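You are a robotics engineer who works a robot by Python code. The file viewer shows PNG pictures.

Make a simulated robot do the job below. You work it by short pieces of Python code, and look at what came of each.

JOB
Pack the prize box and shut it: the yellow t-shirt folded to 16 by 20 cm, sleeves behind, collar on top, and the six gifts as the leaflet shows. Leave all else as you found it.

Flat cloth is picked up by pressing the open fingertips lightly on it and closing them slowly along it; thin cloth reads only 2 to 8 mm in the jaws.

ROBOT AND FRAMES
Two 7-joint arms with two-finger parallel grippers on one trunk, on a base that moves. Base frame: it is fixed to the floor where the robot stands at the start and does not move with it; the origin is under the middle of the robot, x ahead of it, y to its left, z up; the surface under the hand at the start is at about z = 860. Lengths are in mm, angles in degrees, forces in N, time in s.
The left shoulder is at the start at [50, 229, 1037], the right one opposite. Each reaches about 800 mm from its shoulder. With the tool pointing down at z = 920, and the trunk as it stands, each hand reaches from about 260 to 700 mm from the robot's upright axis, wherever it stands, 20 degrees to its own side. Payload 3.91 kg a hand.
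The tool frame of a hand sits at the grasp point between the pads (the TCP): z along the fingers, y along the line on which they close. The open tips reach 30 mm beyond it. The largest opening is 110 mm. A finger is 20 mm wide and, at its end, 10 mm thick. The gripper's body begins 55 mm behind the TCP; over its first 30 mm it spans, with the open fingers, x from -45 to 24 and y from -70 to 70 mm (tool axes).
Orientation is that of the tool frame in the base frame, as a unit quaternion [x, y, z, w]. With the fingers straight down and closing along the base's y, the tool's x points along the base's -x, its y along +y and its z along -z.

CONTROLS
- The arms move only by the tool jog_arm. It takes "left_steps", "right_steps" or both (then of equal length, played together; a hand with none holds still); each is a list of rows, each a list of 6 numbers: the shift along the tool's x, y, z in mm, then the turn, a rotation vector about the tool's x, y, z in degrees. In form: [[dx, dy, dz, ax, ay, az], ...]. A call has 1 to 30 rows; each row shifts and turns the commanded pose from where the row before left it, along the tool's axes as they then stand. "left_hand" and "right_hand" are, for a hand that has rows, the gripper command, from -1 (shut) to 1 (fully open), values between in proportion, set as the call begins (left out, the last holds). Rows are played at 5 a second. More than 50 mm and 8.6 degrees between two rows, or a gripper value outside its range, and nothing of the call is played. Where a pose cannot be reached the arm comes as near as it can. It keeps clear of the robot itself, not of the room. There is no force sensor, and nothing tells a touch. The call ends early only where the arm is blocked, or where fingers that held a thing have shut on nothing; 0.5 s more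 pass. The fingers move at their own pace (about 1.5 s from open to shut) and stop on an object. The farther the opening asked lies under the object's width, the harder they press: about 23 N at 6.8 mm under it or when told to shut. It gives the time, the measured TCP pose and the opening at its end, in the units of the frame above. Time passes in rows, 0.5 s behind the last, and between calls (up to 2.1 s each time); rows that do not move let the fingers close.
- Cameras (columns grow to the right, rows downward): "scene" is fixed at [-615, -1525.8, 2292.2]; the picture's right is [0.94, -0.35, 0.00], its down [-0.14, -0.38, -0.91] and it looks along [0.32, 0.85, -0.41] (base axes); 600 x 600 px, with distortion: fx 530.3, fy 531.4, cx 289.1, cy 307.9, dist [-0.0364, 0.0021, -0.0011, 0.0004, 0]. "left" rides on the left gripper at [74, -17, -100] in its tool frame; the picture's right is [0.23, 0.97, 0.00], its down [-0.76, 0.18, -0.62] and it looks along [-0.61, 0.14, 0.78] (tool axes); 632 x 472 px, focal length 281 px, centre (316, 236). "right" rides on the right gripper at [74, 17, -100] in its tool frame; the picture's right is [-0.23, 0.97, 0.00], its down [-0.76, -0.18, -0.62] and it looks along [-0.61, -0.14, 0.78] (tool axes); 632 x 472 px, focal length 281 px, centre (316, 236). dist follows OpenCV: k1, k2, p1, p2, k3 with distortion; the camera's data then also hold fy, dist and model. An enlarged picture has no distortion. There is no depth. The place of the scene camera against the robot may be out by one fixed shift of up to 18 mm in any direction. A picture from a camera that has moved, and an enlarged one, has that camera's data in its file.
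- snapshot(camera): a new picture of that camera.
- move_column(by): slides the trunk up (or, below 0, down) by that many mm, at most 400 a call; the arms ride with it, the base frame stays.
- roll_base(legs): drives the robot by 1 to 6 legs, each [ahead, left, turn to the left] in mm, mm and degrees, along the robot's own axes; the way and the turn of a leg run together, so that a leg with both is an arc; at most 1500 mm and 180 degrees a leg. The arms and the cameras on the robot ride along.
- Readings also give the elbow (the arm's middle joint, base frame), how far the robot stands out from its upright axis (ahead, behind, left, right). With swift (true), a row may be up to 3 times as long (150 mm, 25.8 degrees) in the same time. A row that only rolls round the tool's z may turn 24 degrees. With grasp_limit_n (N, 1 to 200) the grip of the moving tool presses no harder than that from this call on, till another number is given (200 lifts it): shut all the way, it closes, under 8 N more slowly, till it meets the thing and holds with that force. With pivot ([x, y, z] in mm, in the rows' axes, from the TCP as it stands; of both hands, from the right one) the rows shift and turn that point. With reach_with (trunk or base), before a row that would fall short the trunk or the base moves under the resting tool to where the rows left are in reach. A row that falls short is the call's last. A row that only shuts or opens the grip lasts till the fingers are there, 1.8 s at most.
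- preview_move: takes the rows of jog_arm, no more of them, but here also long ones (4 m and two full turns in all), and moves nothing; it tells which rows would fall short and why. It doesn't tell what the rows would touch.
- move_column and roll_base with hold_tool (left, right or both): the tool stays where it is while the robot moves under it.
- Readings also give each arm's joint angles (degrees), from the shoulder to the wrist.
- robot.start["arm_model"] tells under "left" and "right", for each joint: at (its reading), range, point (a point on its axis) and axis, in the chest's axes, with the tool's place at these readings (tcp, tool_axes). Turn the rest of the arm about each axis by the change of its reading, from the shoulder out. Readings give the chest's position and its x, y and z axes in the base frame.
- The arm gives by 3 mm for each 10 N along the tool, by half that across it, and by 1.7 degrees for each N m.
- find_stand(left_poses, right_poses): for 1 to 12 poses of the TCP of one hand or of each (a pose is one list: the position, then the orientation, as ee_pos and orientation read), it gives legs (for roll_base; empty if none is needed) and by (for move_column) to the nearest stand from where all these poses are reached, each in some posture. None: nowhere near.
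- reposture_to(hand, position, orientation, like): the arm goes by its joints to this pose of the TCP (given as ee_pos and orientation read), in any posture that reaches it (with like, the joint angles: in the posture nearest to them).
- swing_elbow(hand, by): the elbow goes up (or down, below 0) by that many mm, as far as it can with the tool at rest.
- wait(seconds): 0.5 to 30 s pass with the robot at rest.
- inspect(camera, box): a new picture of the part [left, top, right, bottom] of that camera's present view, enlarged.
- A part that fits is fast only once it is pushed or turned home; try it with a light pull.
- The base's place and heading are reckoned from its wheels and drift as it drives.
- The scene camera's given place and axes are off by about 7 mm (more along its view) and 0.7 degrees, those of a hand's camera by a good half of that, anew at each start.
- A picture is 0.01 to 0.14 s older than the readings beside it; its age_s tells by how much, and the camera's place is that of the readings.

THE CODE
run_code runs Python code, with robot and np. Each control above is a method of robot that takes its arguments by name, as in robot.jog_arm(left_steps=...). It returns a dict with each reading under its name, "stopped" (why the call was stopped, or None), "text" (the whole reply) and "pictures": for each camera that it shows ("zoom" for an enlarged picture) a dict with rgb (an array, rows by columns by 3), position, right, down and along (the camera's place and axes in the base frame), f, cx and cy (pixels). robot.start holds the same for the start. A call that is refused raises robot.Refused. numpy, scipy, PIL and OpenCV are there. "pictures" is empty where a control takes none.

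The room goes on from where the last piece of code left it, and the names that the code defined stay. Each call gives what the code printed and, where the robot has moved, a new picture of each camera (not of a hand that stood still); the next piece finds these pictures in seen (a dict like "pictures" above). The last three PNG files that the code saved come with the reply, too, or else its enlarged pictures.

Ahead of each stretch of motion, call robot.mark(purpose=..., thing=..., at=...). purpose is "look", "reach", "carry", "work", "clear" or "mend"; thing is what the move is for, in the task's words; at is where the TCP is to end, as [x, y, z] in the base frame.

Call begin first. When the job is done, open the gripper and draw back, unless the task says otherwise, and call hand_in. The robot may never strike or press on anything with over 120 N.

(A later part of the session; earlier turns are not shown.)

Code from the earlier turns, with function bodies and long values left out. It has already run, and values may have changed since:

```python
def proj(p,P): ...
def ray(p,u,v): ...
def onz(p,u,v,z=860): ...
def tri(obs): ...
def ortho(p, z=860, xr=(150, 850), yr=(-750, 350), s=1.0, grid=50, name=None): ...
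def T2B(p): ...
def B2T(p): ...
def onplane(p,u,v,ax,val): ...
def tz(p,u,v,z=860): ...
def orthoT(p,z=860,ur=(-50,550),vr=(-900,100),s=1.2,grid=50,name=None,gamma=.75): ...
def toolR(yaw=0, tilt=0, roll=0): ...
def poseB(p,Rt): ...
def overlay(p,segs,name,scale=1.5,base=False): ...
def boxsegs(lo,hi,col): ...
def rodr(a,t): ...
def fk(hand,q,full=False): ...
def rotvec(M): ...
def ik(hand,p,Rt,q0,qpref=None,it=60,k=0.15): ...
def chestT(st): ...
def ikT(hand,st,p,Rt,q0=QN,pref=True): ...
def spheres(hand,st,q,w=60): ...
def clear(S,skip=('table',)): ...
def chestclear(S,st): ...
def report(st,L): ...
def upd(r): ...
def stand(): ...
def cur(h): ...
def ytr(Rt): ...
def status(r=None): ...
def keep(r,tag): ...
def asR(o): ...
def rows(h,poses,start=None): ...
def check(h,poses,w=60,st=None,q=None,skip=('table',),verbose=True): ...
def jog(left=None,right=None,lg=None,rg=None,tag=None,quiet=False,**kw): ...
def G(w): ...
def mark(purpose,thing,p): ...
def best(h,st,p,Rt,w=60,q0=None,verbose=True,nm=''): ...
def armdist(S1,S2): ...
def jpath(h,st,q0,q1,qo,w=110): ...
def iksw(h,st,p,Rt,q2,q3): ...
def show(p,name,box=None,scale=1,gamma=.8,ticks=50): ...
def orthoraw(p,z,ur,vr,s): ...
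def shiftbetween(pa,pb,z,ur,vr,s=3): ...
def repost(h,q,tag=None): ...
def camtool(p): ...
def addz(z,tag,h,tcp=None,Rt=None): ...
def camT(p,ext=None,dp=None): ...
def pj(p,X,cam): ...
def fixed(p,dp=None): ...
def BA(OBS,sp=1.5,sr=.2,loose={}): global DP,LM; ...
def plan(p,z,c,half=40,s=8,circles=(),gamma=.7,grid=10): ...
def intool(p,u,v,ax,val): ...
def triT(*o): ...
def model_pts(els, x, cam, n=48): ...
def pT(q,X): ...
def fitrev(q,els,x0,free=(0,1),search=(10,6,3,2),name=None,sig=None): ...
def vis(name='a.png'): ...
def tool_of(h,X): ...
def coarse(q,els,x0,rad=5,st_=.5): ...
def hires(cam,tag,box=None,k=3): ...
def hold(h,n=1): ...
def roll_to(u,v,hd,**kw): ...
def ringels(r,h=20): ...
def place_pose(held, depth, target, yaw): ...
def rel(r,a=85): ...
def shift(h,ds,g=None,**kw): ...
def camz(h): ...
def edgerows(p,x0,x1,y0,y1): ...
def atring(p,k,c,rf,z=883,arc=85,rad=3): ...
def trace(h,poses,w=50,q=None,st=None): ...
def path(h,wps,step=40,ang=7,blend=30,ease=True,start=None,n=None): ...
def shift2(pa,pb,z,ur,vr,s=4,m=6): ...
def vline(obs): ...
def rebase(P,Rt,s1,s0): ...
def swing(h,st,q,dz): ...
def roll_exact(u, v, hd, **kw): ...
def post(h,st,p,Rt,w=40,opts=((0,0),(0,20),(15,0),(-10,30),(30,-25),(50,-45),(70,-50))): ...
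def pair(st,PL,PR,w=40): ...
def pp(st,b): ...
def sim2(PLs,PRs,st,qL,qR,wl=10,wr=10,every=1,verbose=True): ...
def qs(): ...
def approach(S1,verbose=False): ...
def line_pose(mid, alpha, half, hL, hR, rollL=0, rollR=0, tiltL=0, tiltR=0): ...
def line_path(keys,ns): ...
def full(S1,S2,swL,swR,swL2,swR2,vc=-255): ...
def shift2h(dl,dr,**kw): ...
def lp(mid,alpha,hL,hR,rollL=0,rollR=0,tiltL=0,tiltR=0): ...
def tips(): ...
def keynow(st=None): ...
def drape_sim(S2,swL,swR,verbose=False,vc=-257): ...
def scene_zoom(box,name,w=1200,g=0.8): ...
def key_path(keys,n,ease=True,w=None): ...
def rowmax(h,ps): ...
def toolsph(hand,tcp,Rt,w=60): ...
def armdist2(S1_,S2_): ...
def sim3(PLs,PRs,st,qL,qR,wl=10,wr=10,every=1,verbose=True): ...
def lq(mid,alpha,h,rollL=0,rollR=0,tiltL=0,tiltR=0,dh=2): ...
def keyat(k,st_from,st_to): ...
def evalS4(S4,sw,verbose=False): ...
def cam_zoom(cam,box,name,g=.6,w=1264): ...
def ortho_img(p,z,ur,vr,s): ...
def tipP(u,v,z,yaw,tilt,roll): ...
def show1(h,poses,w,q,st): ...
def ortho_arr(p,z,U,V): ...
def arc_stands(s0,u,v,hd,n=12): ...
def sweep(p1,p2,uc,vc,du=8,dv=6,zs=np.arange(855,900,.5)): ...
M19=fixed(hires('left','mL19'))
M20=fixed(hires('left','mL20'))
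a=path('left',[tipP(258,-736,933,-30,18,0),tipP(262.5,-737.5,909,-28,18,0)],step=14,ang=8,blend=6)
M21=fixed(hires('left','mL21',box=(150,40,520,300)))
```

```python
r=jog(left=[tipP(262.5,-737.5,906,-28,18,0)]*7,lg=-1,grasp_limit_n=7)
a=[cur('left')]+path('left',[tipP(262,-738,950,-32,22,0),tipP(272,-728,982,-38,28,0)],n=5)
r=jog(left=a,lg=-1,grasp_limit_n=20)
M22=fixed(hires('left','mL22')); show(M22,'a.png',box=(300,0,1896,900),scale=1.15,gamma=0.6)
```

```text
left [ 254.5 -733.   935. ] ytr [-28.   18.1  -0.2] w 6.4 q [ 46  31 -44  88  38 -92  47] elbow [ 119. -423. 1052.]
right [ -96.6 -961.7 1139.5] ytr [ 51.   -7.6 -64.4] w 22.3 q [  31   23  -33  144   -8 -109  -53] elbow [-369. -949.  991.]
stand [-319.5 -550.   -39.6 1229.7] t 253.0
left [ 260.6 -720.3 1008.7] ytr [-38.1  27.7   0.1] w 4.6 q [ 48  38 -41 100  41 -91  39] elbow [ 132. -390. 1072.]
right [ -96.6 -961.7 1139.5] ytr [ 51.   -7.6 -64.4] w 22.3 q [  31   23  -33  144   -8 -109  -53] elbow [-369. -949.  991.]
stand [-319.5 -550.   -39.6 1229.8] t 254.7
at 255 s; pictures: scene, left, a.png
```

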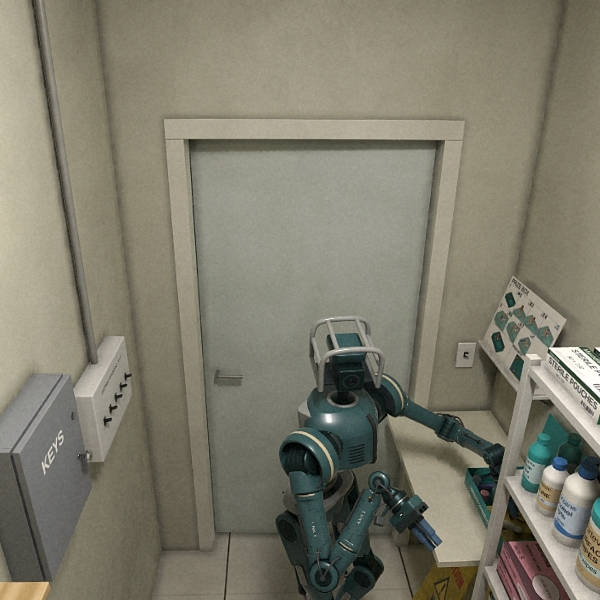

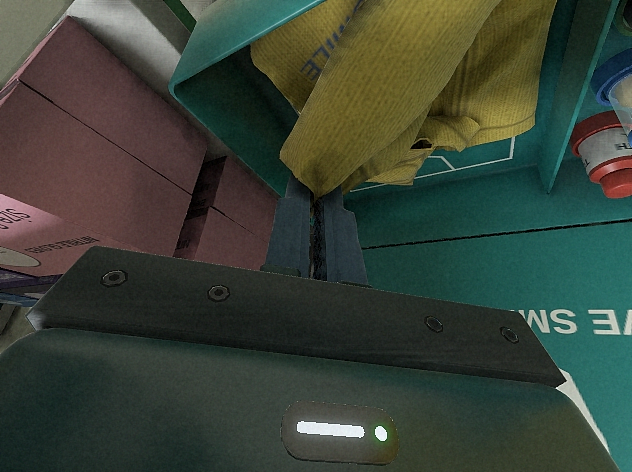

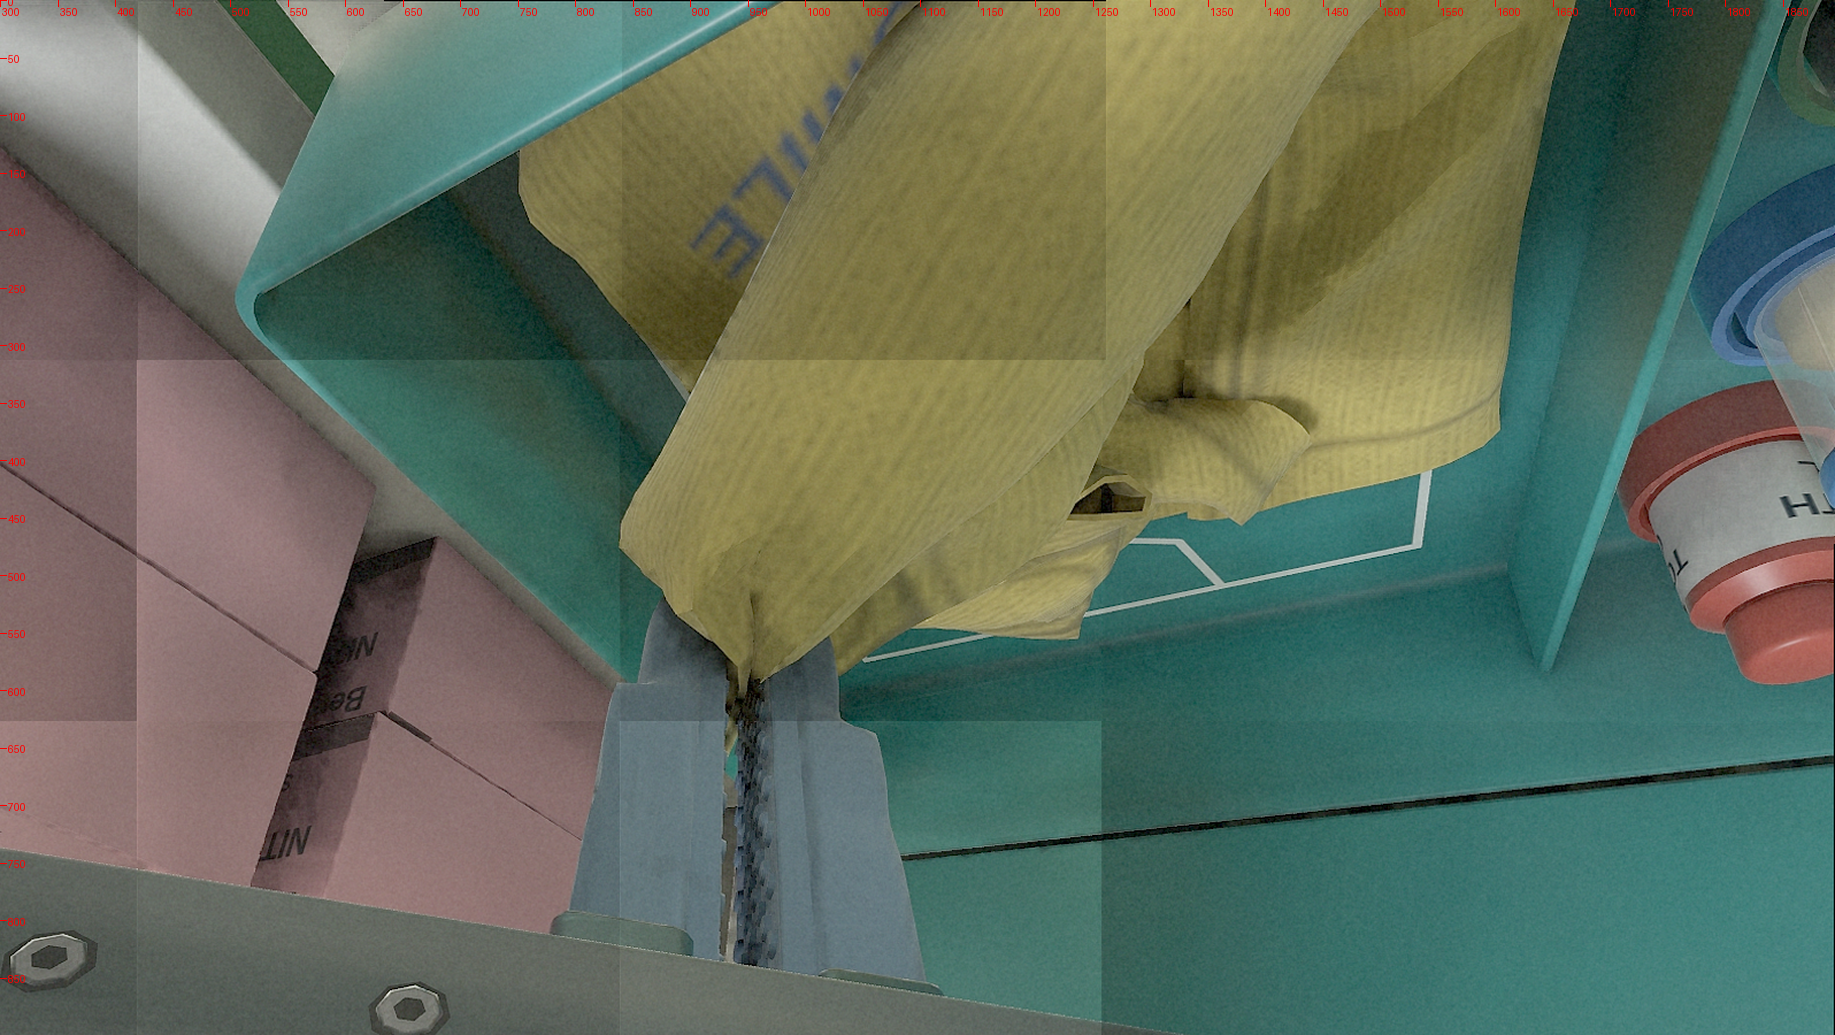

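```python
mark('mend','yellow t-shirt: left shoulder fold',[378,-609,925])
a=path('left',[tipP(305,-692,998,-35,34,-6),tipP(350,-654,974,-22,30,-14),tipP(378,-628,928,-10,22,-16)],step=24,ang=6,blend=25); print(len(a))
show1('left',a[::3]+a[-1:],5,qs()[0],stand())
r=jog(left=a)
M23=fixed(hires('left','mL23')); show(M23,'a.png',scale=0.9,gamma=0.6)
```

```text
10
  l [ 279 -721  985] [-37  29  -1] [ 47  40 -39 102  42 -90  40] [ 131 -379 1073] (69, 'post', 13) 232 0
  l [ 320 -679  990] [-31  33  -9] [ 40  48 -31 102  46 -80  41] [ 124 -331 1075] (99, 'gifts', 19) 256 0
  l [ 362 -643  954] [-17  27 -15] [ 37  48 -27  91  49 -77  45] [ 119 -324 1070] (49, 'gifts', 19) 261 0
  l [ 378 -628  928] [-10  22 -16] [ 38  47 -27  84  50 -77  47] [ 118 -331 1066] (22, 'gifts', 19) 256 0
  l [ 378 -628  928] [-10  22 -16] [ 38  47 -27  84  50 -77  47] [ 118 -331 1066] (22, 'gifts', 19) 256 0
left [ 368.1 -619.1  954. ] ytr [-10.1  22.4 -16.1] w 4.6 q [ 38  47 -27  84  50 -76  47] elbow [ 119. -329. 1067.]
right [ -96.6 -961.7 1139.5] ytr [ 51.   -7.6 -64.4] w 22.3 q [  31   23  -33  144   -8 -109  -53] elbow [-369. -948.  990.]
stand [-319.6 -550.   -39.6 1229.5] t 257.3
at 257 s; pictures: scene, left, a.png
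```

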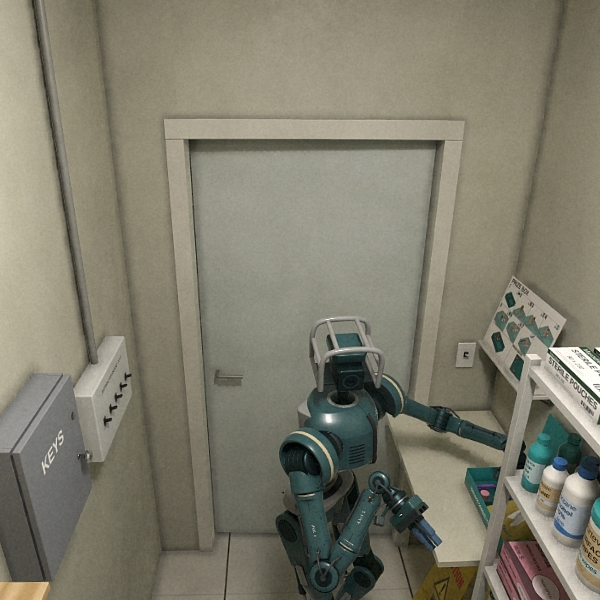

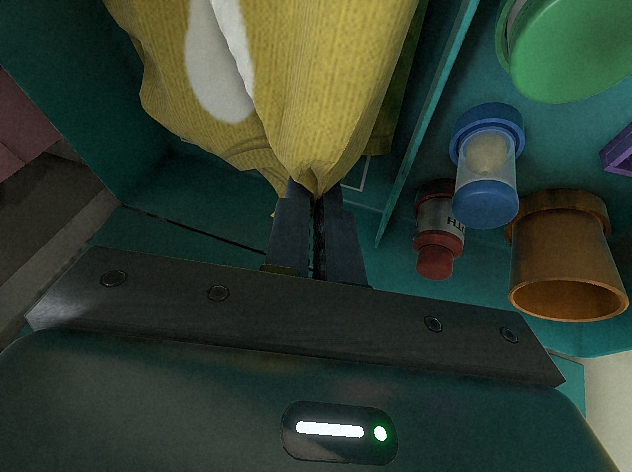

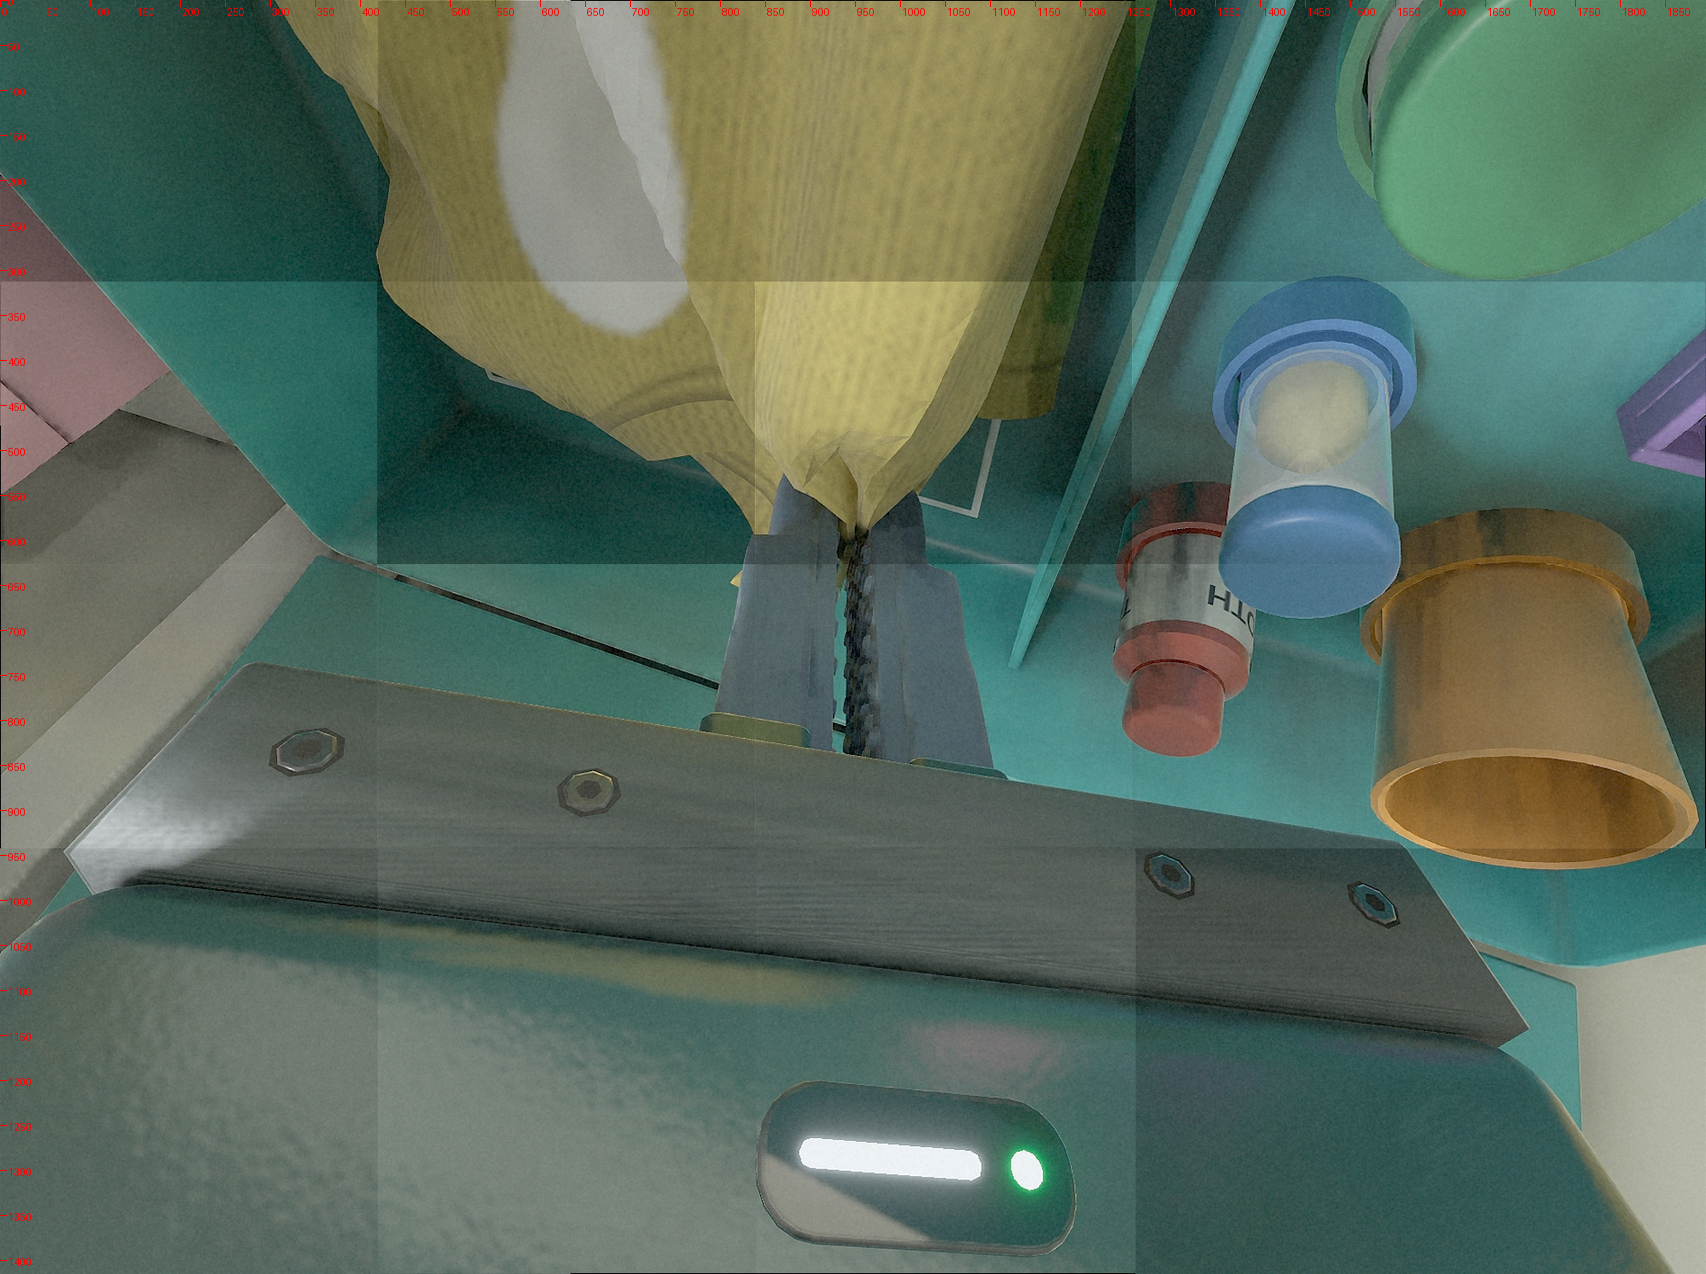

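```python
a=path('left',[tipP(388,-618,908,-6,20,-16),tipP(394,-615,890,-4,18,-15)],n=5,blend=8)
show1('left',a[-1:],5,qs()[0],stand())
r=jog(left=a)
M24=fixed(hires('left','mL24')); show(M24,'a.png',scale=0.9,gamma=0.6)
orthoT(M24,890,(270,450),(-800,-570),5,10,'b.png',gamma=0.6)
```

```text
l [ 394 -615  890] [ -4  18 -15] [ 39  44 -28  75  49 -75  47] [ 119 -344 1062] (-5, 'gifts', 20) 249 0
left [ 385.  -607.2  918. ] ytr [ -4.   17.9 -15. ] w 4.4 q [ 39  44 -28  75  49 -75  47] elbow [ 119. -344. 1062.]
right [ -96.6 -961.7 1139.5] ytr [ 51.   -7.6 -64.4] w 22.3 q [  31   23  -33  144   -8 -109  -53] elbow [-369. -948.  990.]
stand [-319.6 -550.1  -39.6 1229.5] t 258.6
at 259 s; pictures: scene, left, a.png, b.png
```

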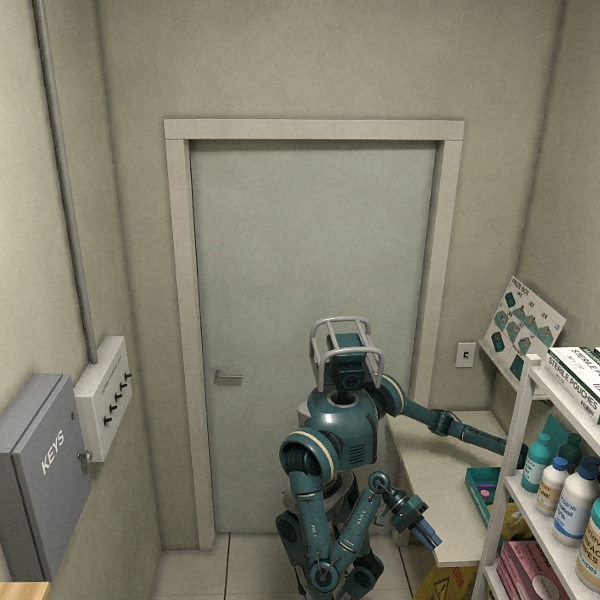

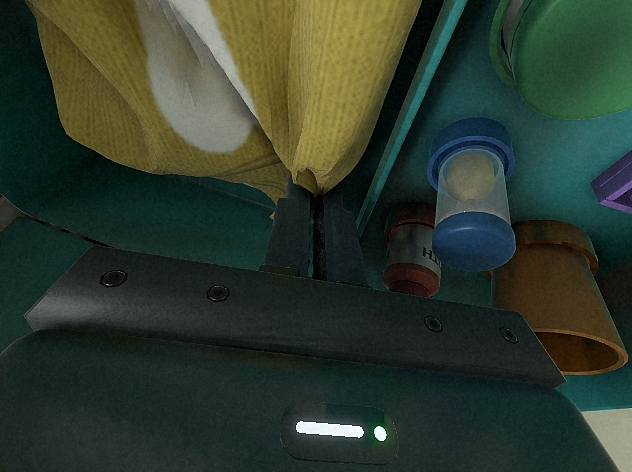

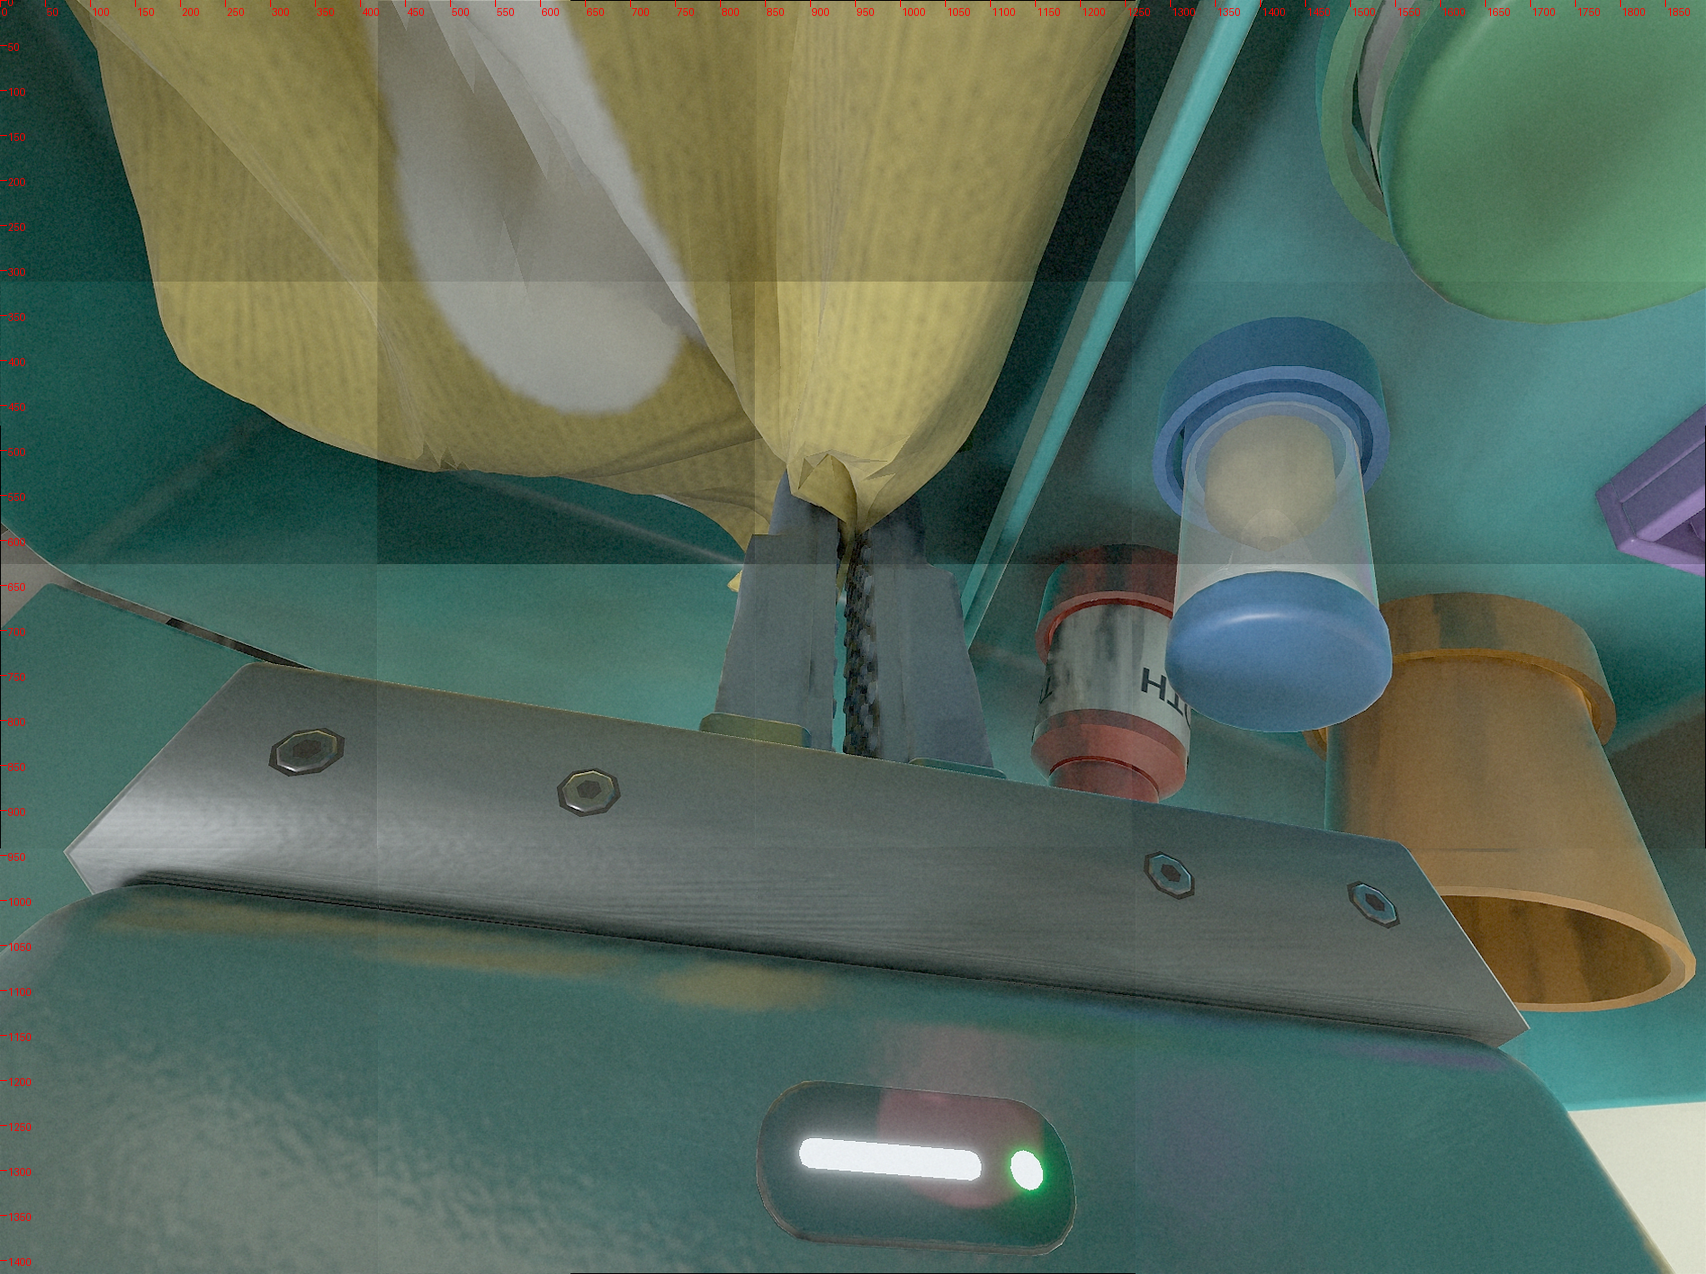

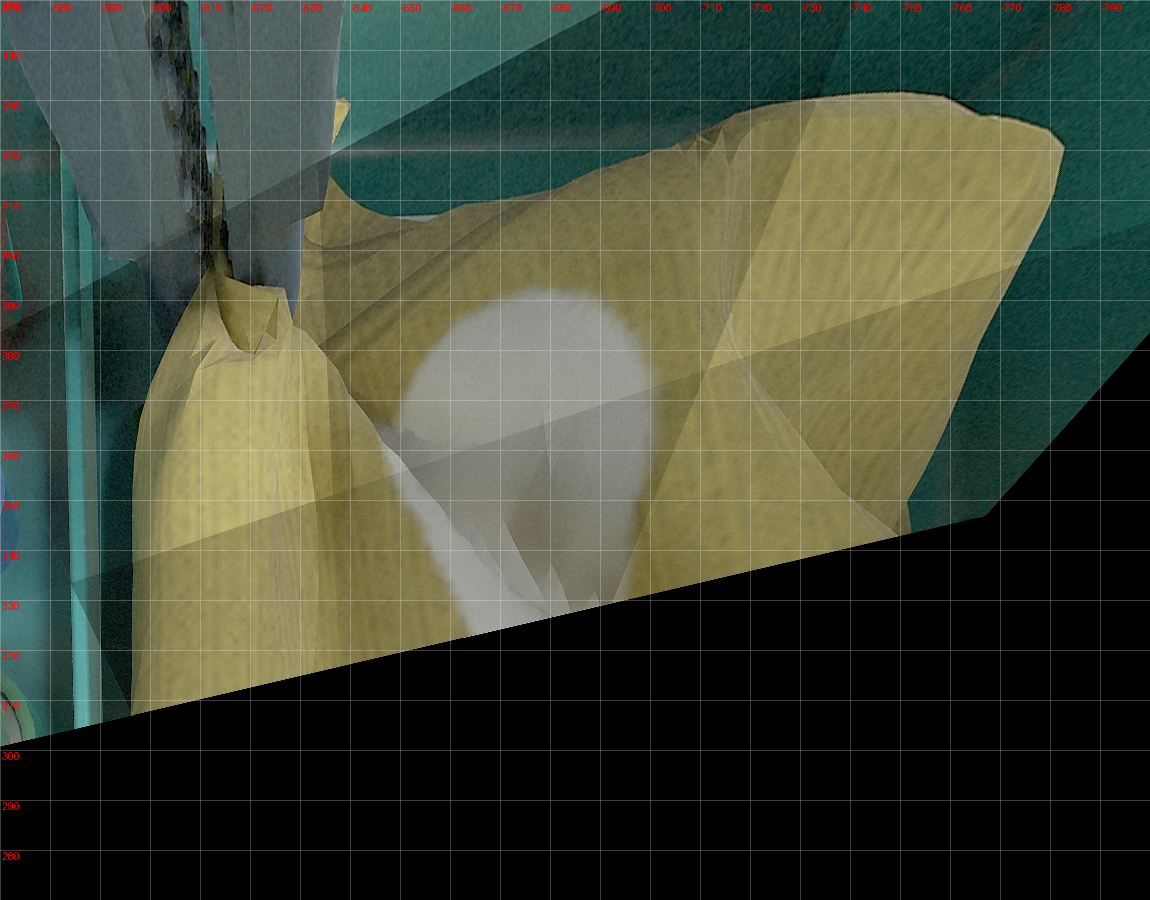

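```python
c=tipP(396,-630,888,-4,18,-15)
r=jog(left=[tipP(395,-621,889,-4,18,-15),tipP(396,-627,888,-4,18,-15),c],quiet=True)
mark('mend','yellow t-shirt: right shoulder fold',[345,-720,1005])
a=[c,c]+path('left',[tipP(397,-624,915,-4,18,-15),tipP(385,-630,960,-2,14,-10),tipP(345,-715,980,0,8,-4)],start=c,step=32,blend=20); print(len(a))
show1('left',a[2::2]+a[-1:],28,qs()[0],stand())
r=jog(left=a,lg=G(28))
M25=fixed(hires('left','mL25')); show(M25,'a.png',box=(300,0,1700,800),scale=1.3,gamma=0.6)
orthoT(M25,895,(240,450),(-800,-570),5,10,'b.png',gamma=0.6)
```

```text
10
  l [ 396 -627  903] [ -4  18 -15] [ 41  43 -29  74  48 -77  47] [ 124 -355 1065] (0, 'gifts', 20) 245 0
  l [ 386 -631  952] [ -2  15 -11] [ 49  42 -30  75  49 -89  50] [ 138 -372 1086] (31, 'gifts', 19) 247 0
  l [ 363 -676  971] [-1 11 -7] [ 57  35 -35  71  46 -97  54] [ 146 -422 1099] (68, 'lid2', 14) 229 0
  l [ 348 -709  978] [ 0  8 -4] [  61   29  -37   65   45 -101   56] [ 146 -458 1109] (68, 'board', 9) 216 0
  l [ 345 -715  980] [ 0  8 -4] [  62   28  -38   64   44 -101   56] [ 146 -466 1112] (60, 'board', 9) 214 0
left [ 340.6 -712.3 1009.5] ytr [ 0.1  8.1 -4. ] w 28.3 q [  62   27  -37   64   44 -102   56] elbow [ 145. -466. 1110.]
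right [ -96.6 -961.7 1139.5] ytr [ 51.   -7.6 -64.4] w 22.3 q [  31   23  -33  144   -8 -109  -53] elbow [-368. -948.  990.]
stand [-319.6 -550.1  -39.6 1229.5] t 261.8
at 262 s; pictures: scene, left, a.png, b.png
```

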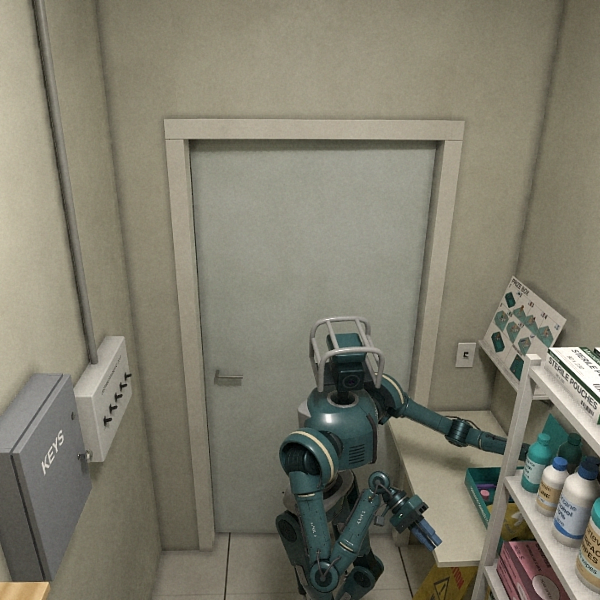

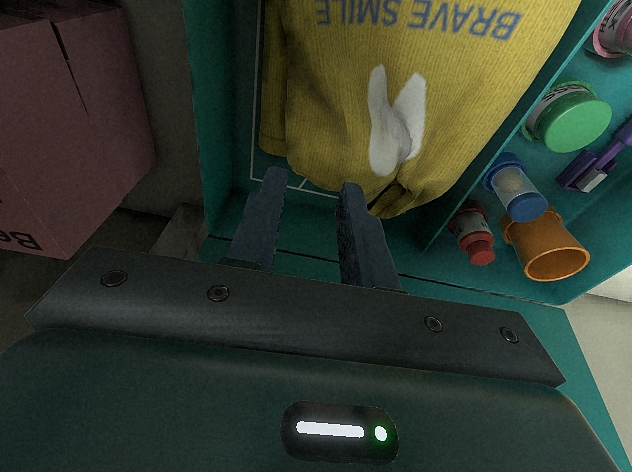

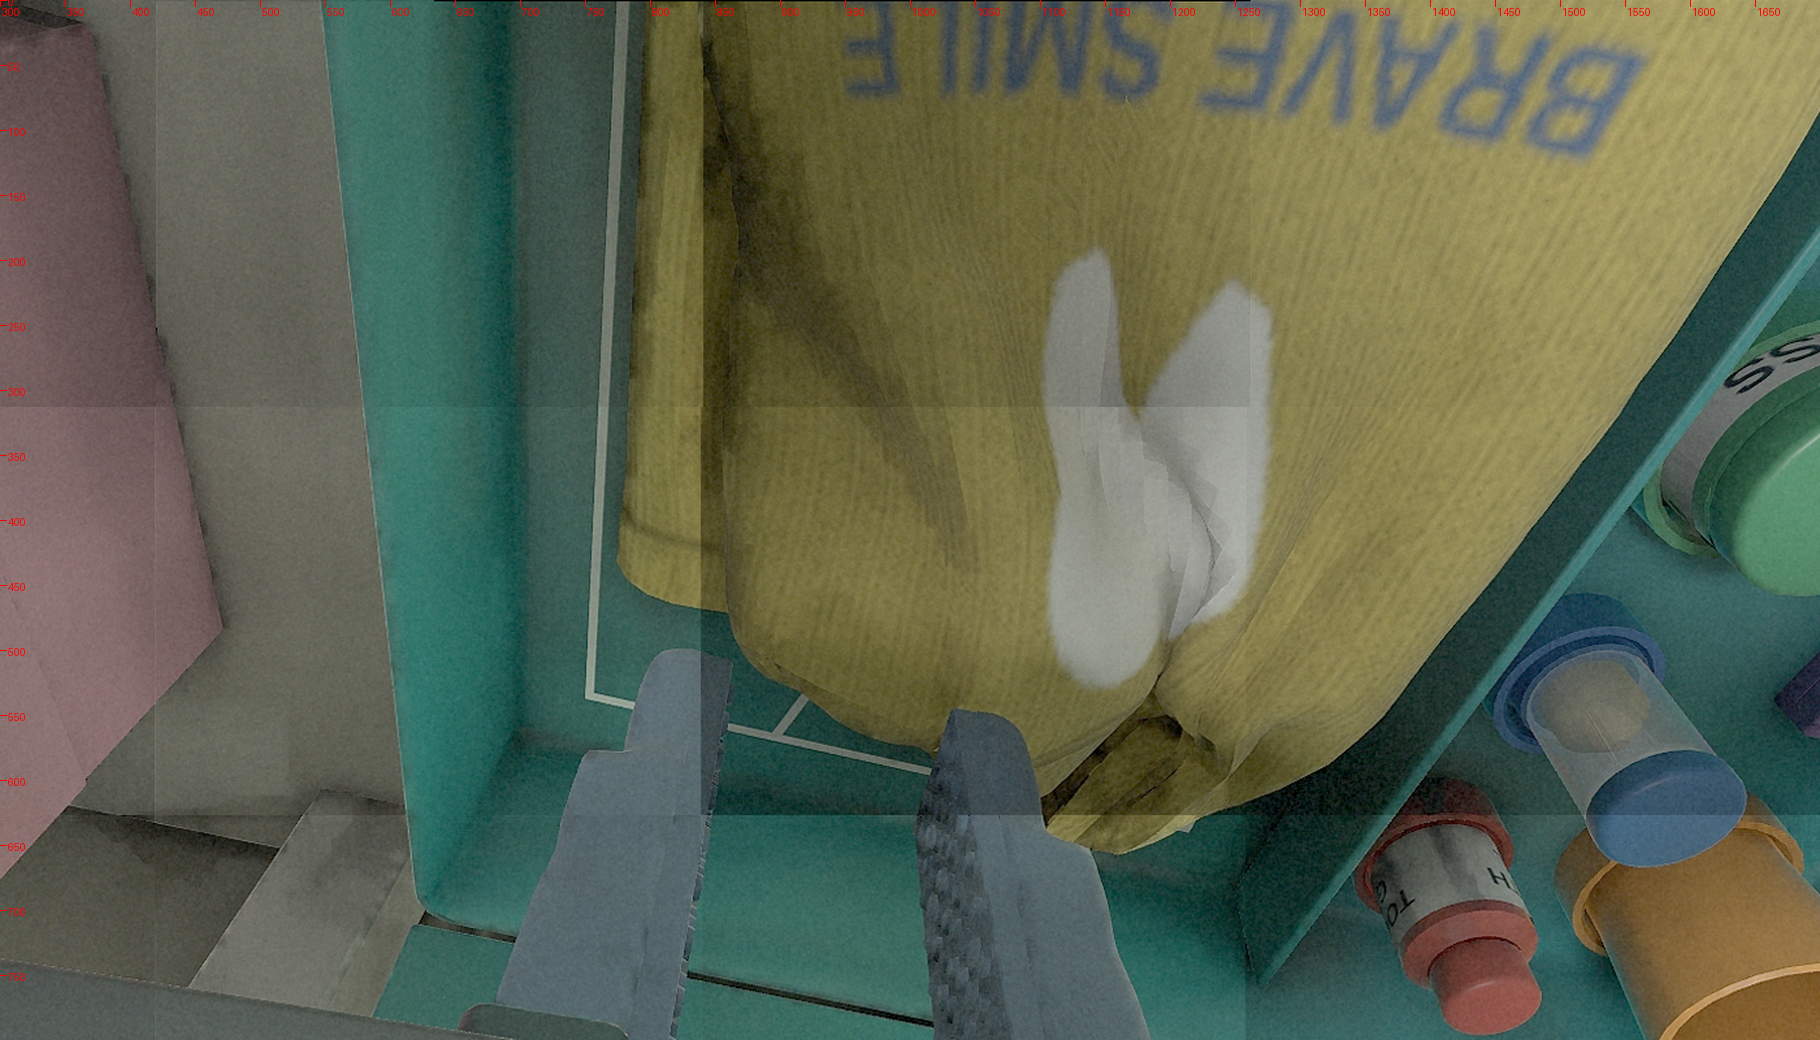

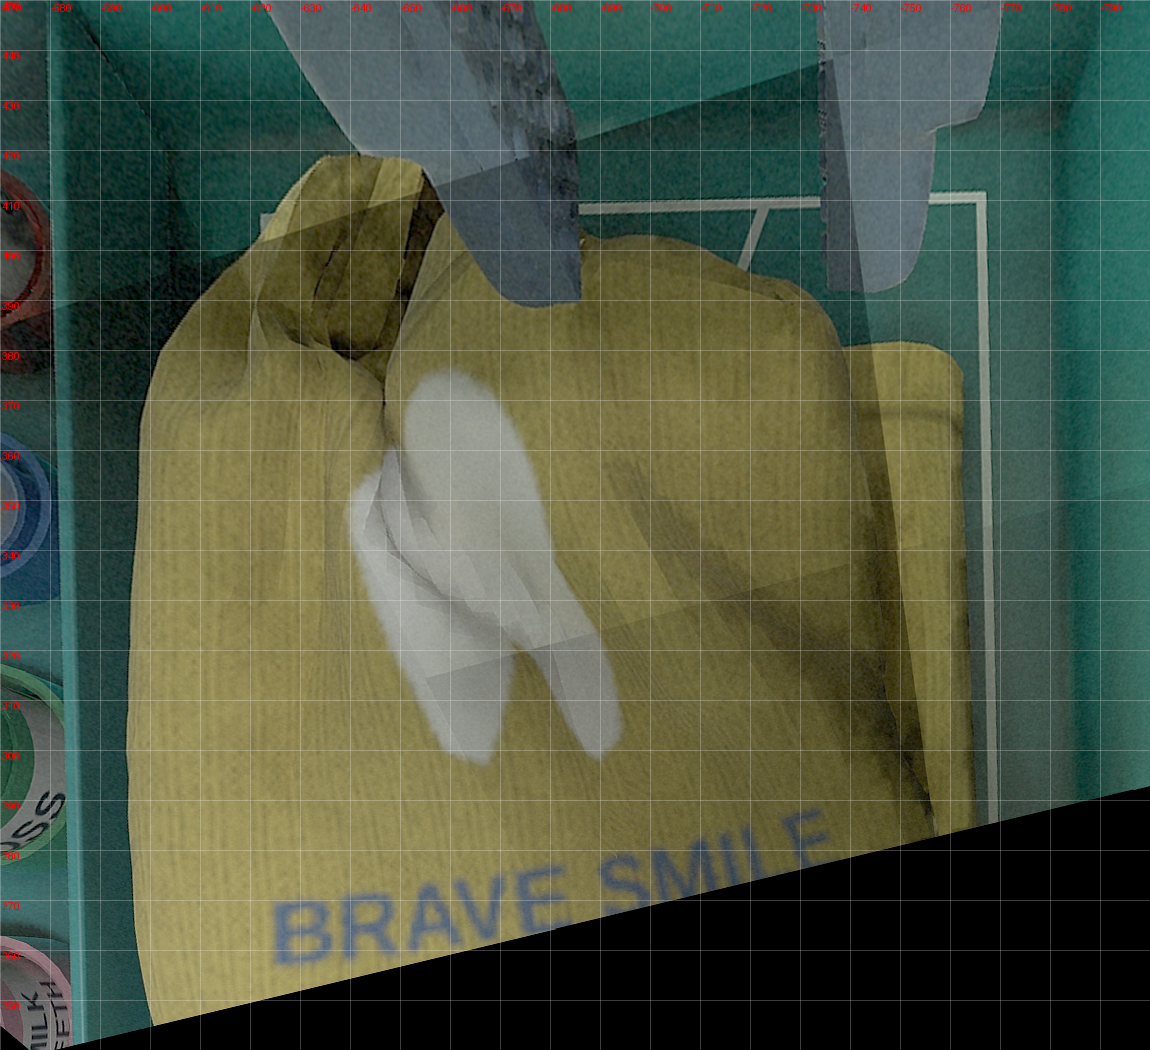

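```python
a=path('left',[tipP(378,-702,950,0,12,-4)],n=4)
r=jog(left=a,lg=G(34))
M26=fixed(hires('left','mL26')); show(M26,'a.png',box=(400,0,1700,750),scale=1.4,gamma=0.6)
zs=np.arange(865,945,1.)
for u in (385,365,345,320):
    print(u,[(v,)+sweep(M25,M26,u,v,7,6,zs) for v in (-615,-640,-665,-690,-705,-720,-732)])
```

```text
left [ 372.4 -700.9  979.7] ytr [ 0.2 11.8 -4.1] w 34.5 q [ 60  28 -38  59  40 -94  52] elbow [ 144. -462. 1105.]
right [ -96.6 -961.7 1139.5] ytr [ 51.   -7.6 -64.4] w 22.3 q [  31   23  -33  144   -8 -109  -53] elbow [-369. -949.  990.]
stand [-319.5 -550.1  -39.6 1229.5] t 263.0
385 [(-615, 904.0, 0.96), (-640, 865.0, 0.78), (-665, 914.0, 0.9), (-690, 920.0, 0.69), (-705, 929.0, 0.98), (-720, 936.0, 0.87), (-732, 918.0, 0.75)]
365 [(-615, 910.0, 0.91), (-640, 879.0, 0.88), (-665, 904.0, 0.9), (-690, 913.0, 0.65), (-705, 944.0, 0.94), (-720, 915.0, 0.66), (-732, 944.0, 0.4)]
345 [(-615, 910.0, 0.82), (-640, 905.0, 0.92), (-665, 917.0, 0.75), (-690, 929.0, 0.63), (-705, 902.0, 0.68), (-720, 899.0, 0.74), (-732, 928.0, 0.29)]
320 [(-615, 917.0, 0.58), (-640, 900.0, 0.7), (-665, 907.0, 0.74), (-690, 884.0, 0.91), (-705, 940.0, 0.69), (-720, 910.0, 0.65), (-732, 900.0, 0.3)]
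at 263 s; pictures: scene, left, a.png
```

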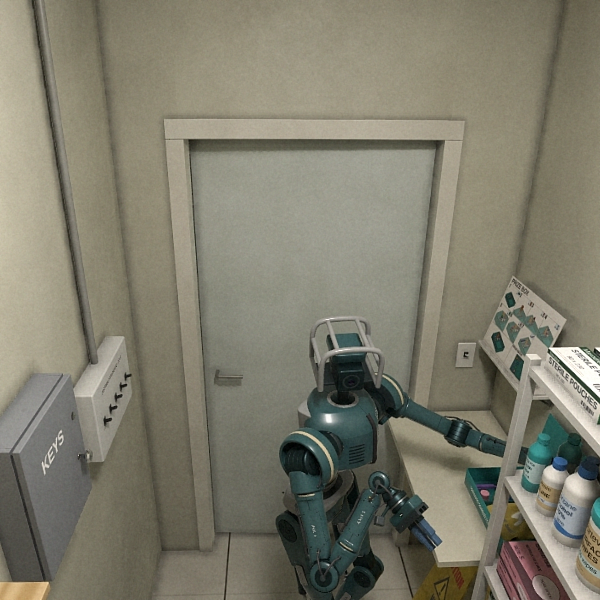

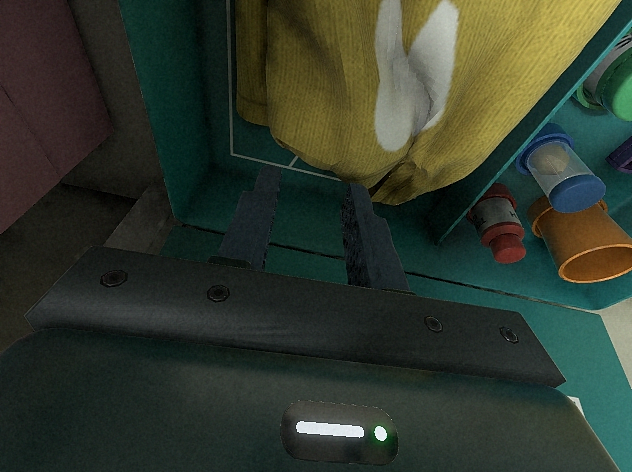

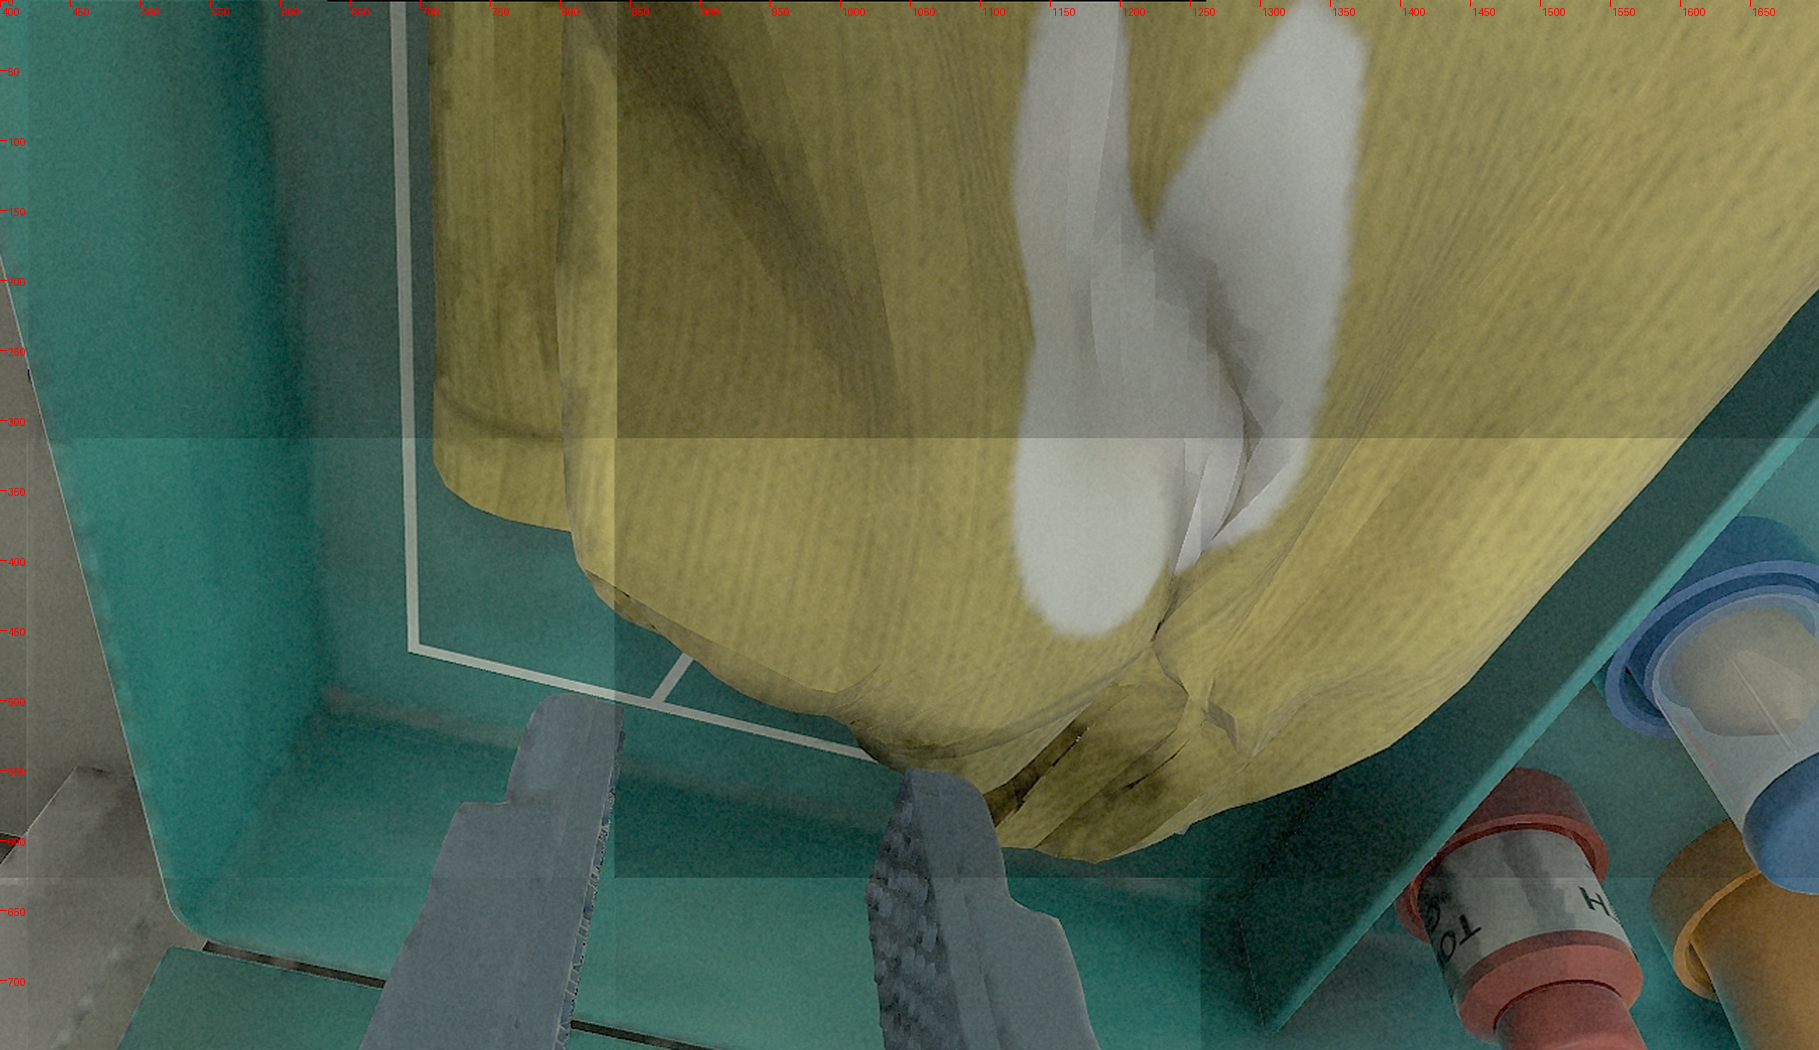

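```python
for k,(a_,b_) in {'lobe':((1148,528),(1178,453)),'notch':((1178,318),(1223,170)),'corner':((868,490),(813,402)),'edge notch':((1020,578),(995,510)),'collar far':((1162,656),(1184,615)),'kink':((1190,528),(1224,458)),'outline':((753,535),(694,463)),'hem':((778,440),(712,338)),'pinch':((1245,578),(1285,537))}.items():
    print(k,triT((M25,*a_),(M26,*b_)))
orthoT(M26,918,(300,430),(-770,-590),6,10,'a.png',gamma=0.6); orthoT(M25,918,(300,430),(-770,-590),6,10,'b.png',gamma=0.6)
```

```text
lobe (array([ 360.2, -664.7,  920.5]), array([0.2, 0.2]))
notch (array([ 325.8, -668.5,  878.7]), array([0.1, 0.1]))
corner (array([ 371.7, -733.7,  917.5]), array([0.4, 0.4]))
edge notch (array([ 338.5, -701.2,  982.7]), array([0.1, 0.1]))
collar far (array([ 422.6, -632.1,  889.7]), array([0.1, 0.1]))
kink (array([ 389.2, -634.9,  865.1]), array([0., 0.]))
outline (array([ 428.4, -771.1,  872.4]), array([0.2, 0.2]))
hem (array([ 385.3, -763.7,  882.4]), array([0., 0.]))
pinch (array([ 377.8, -629.6,  907. ]), array([2., 2.]))
at 263 s; pictures: a.png, b.png
```

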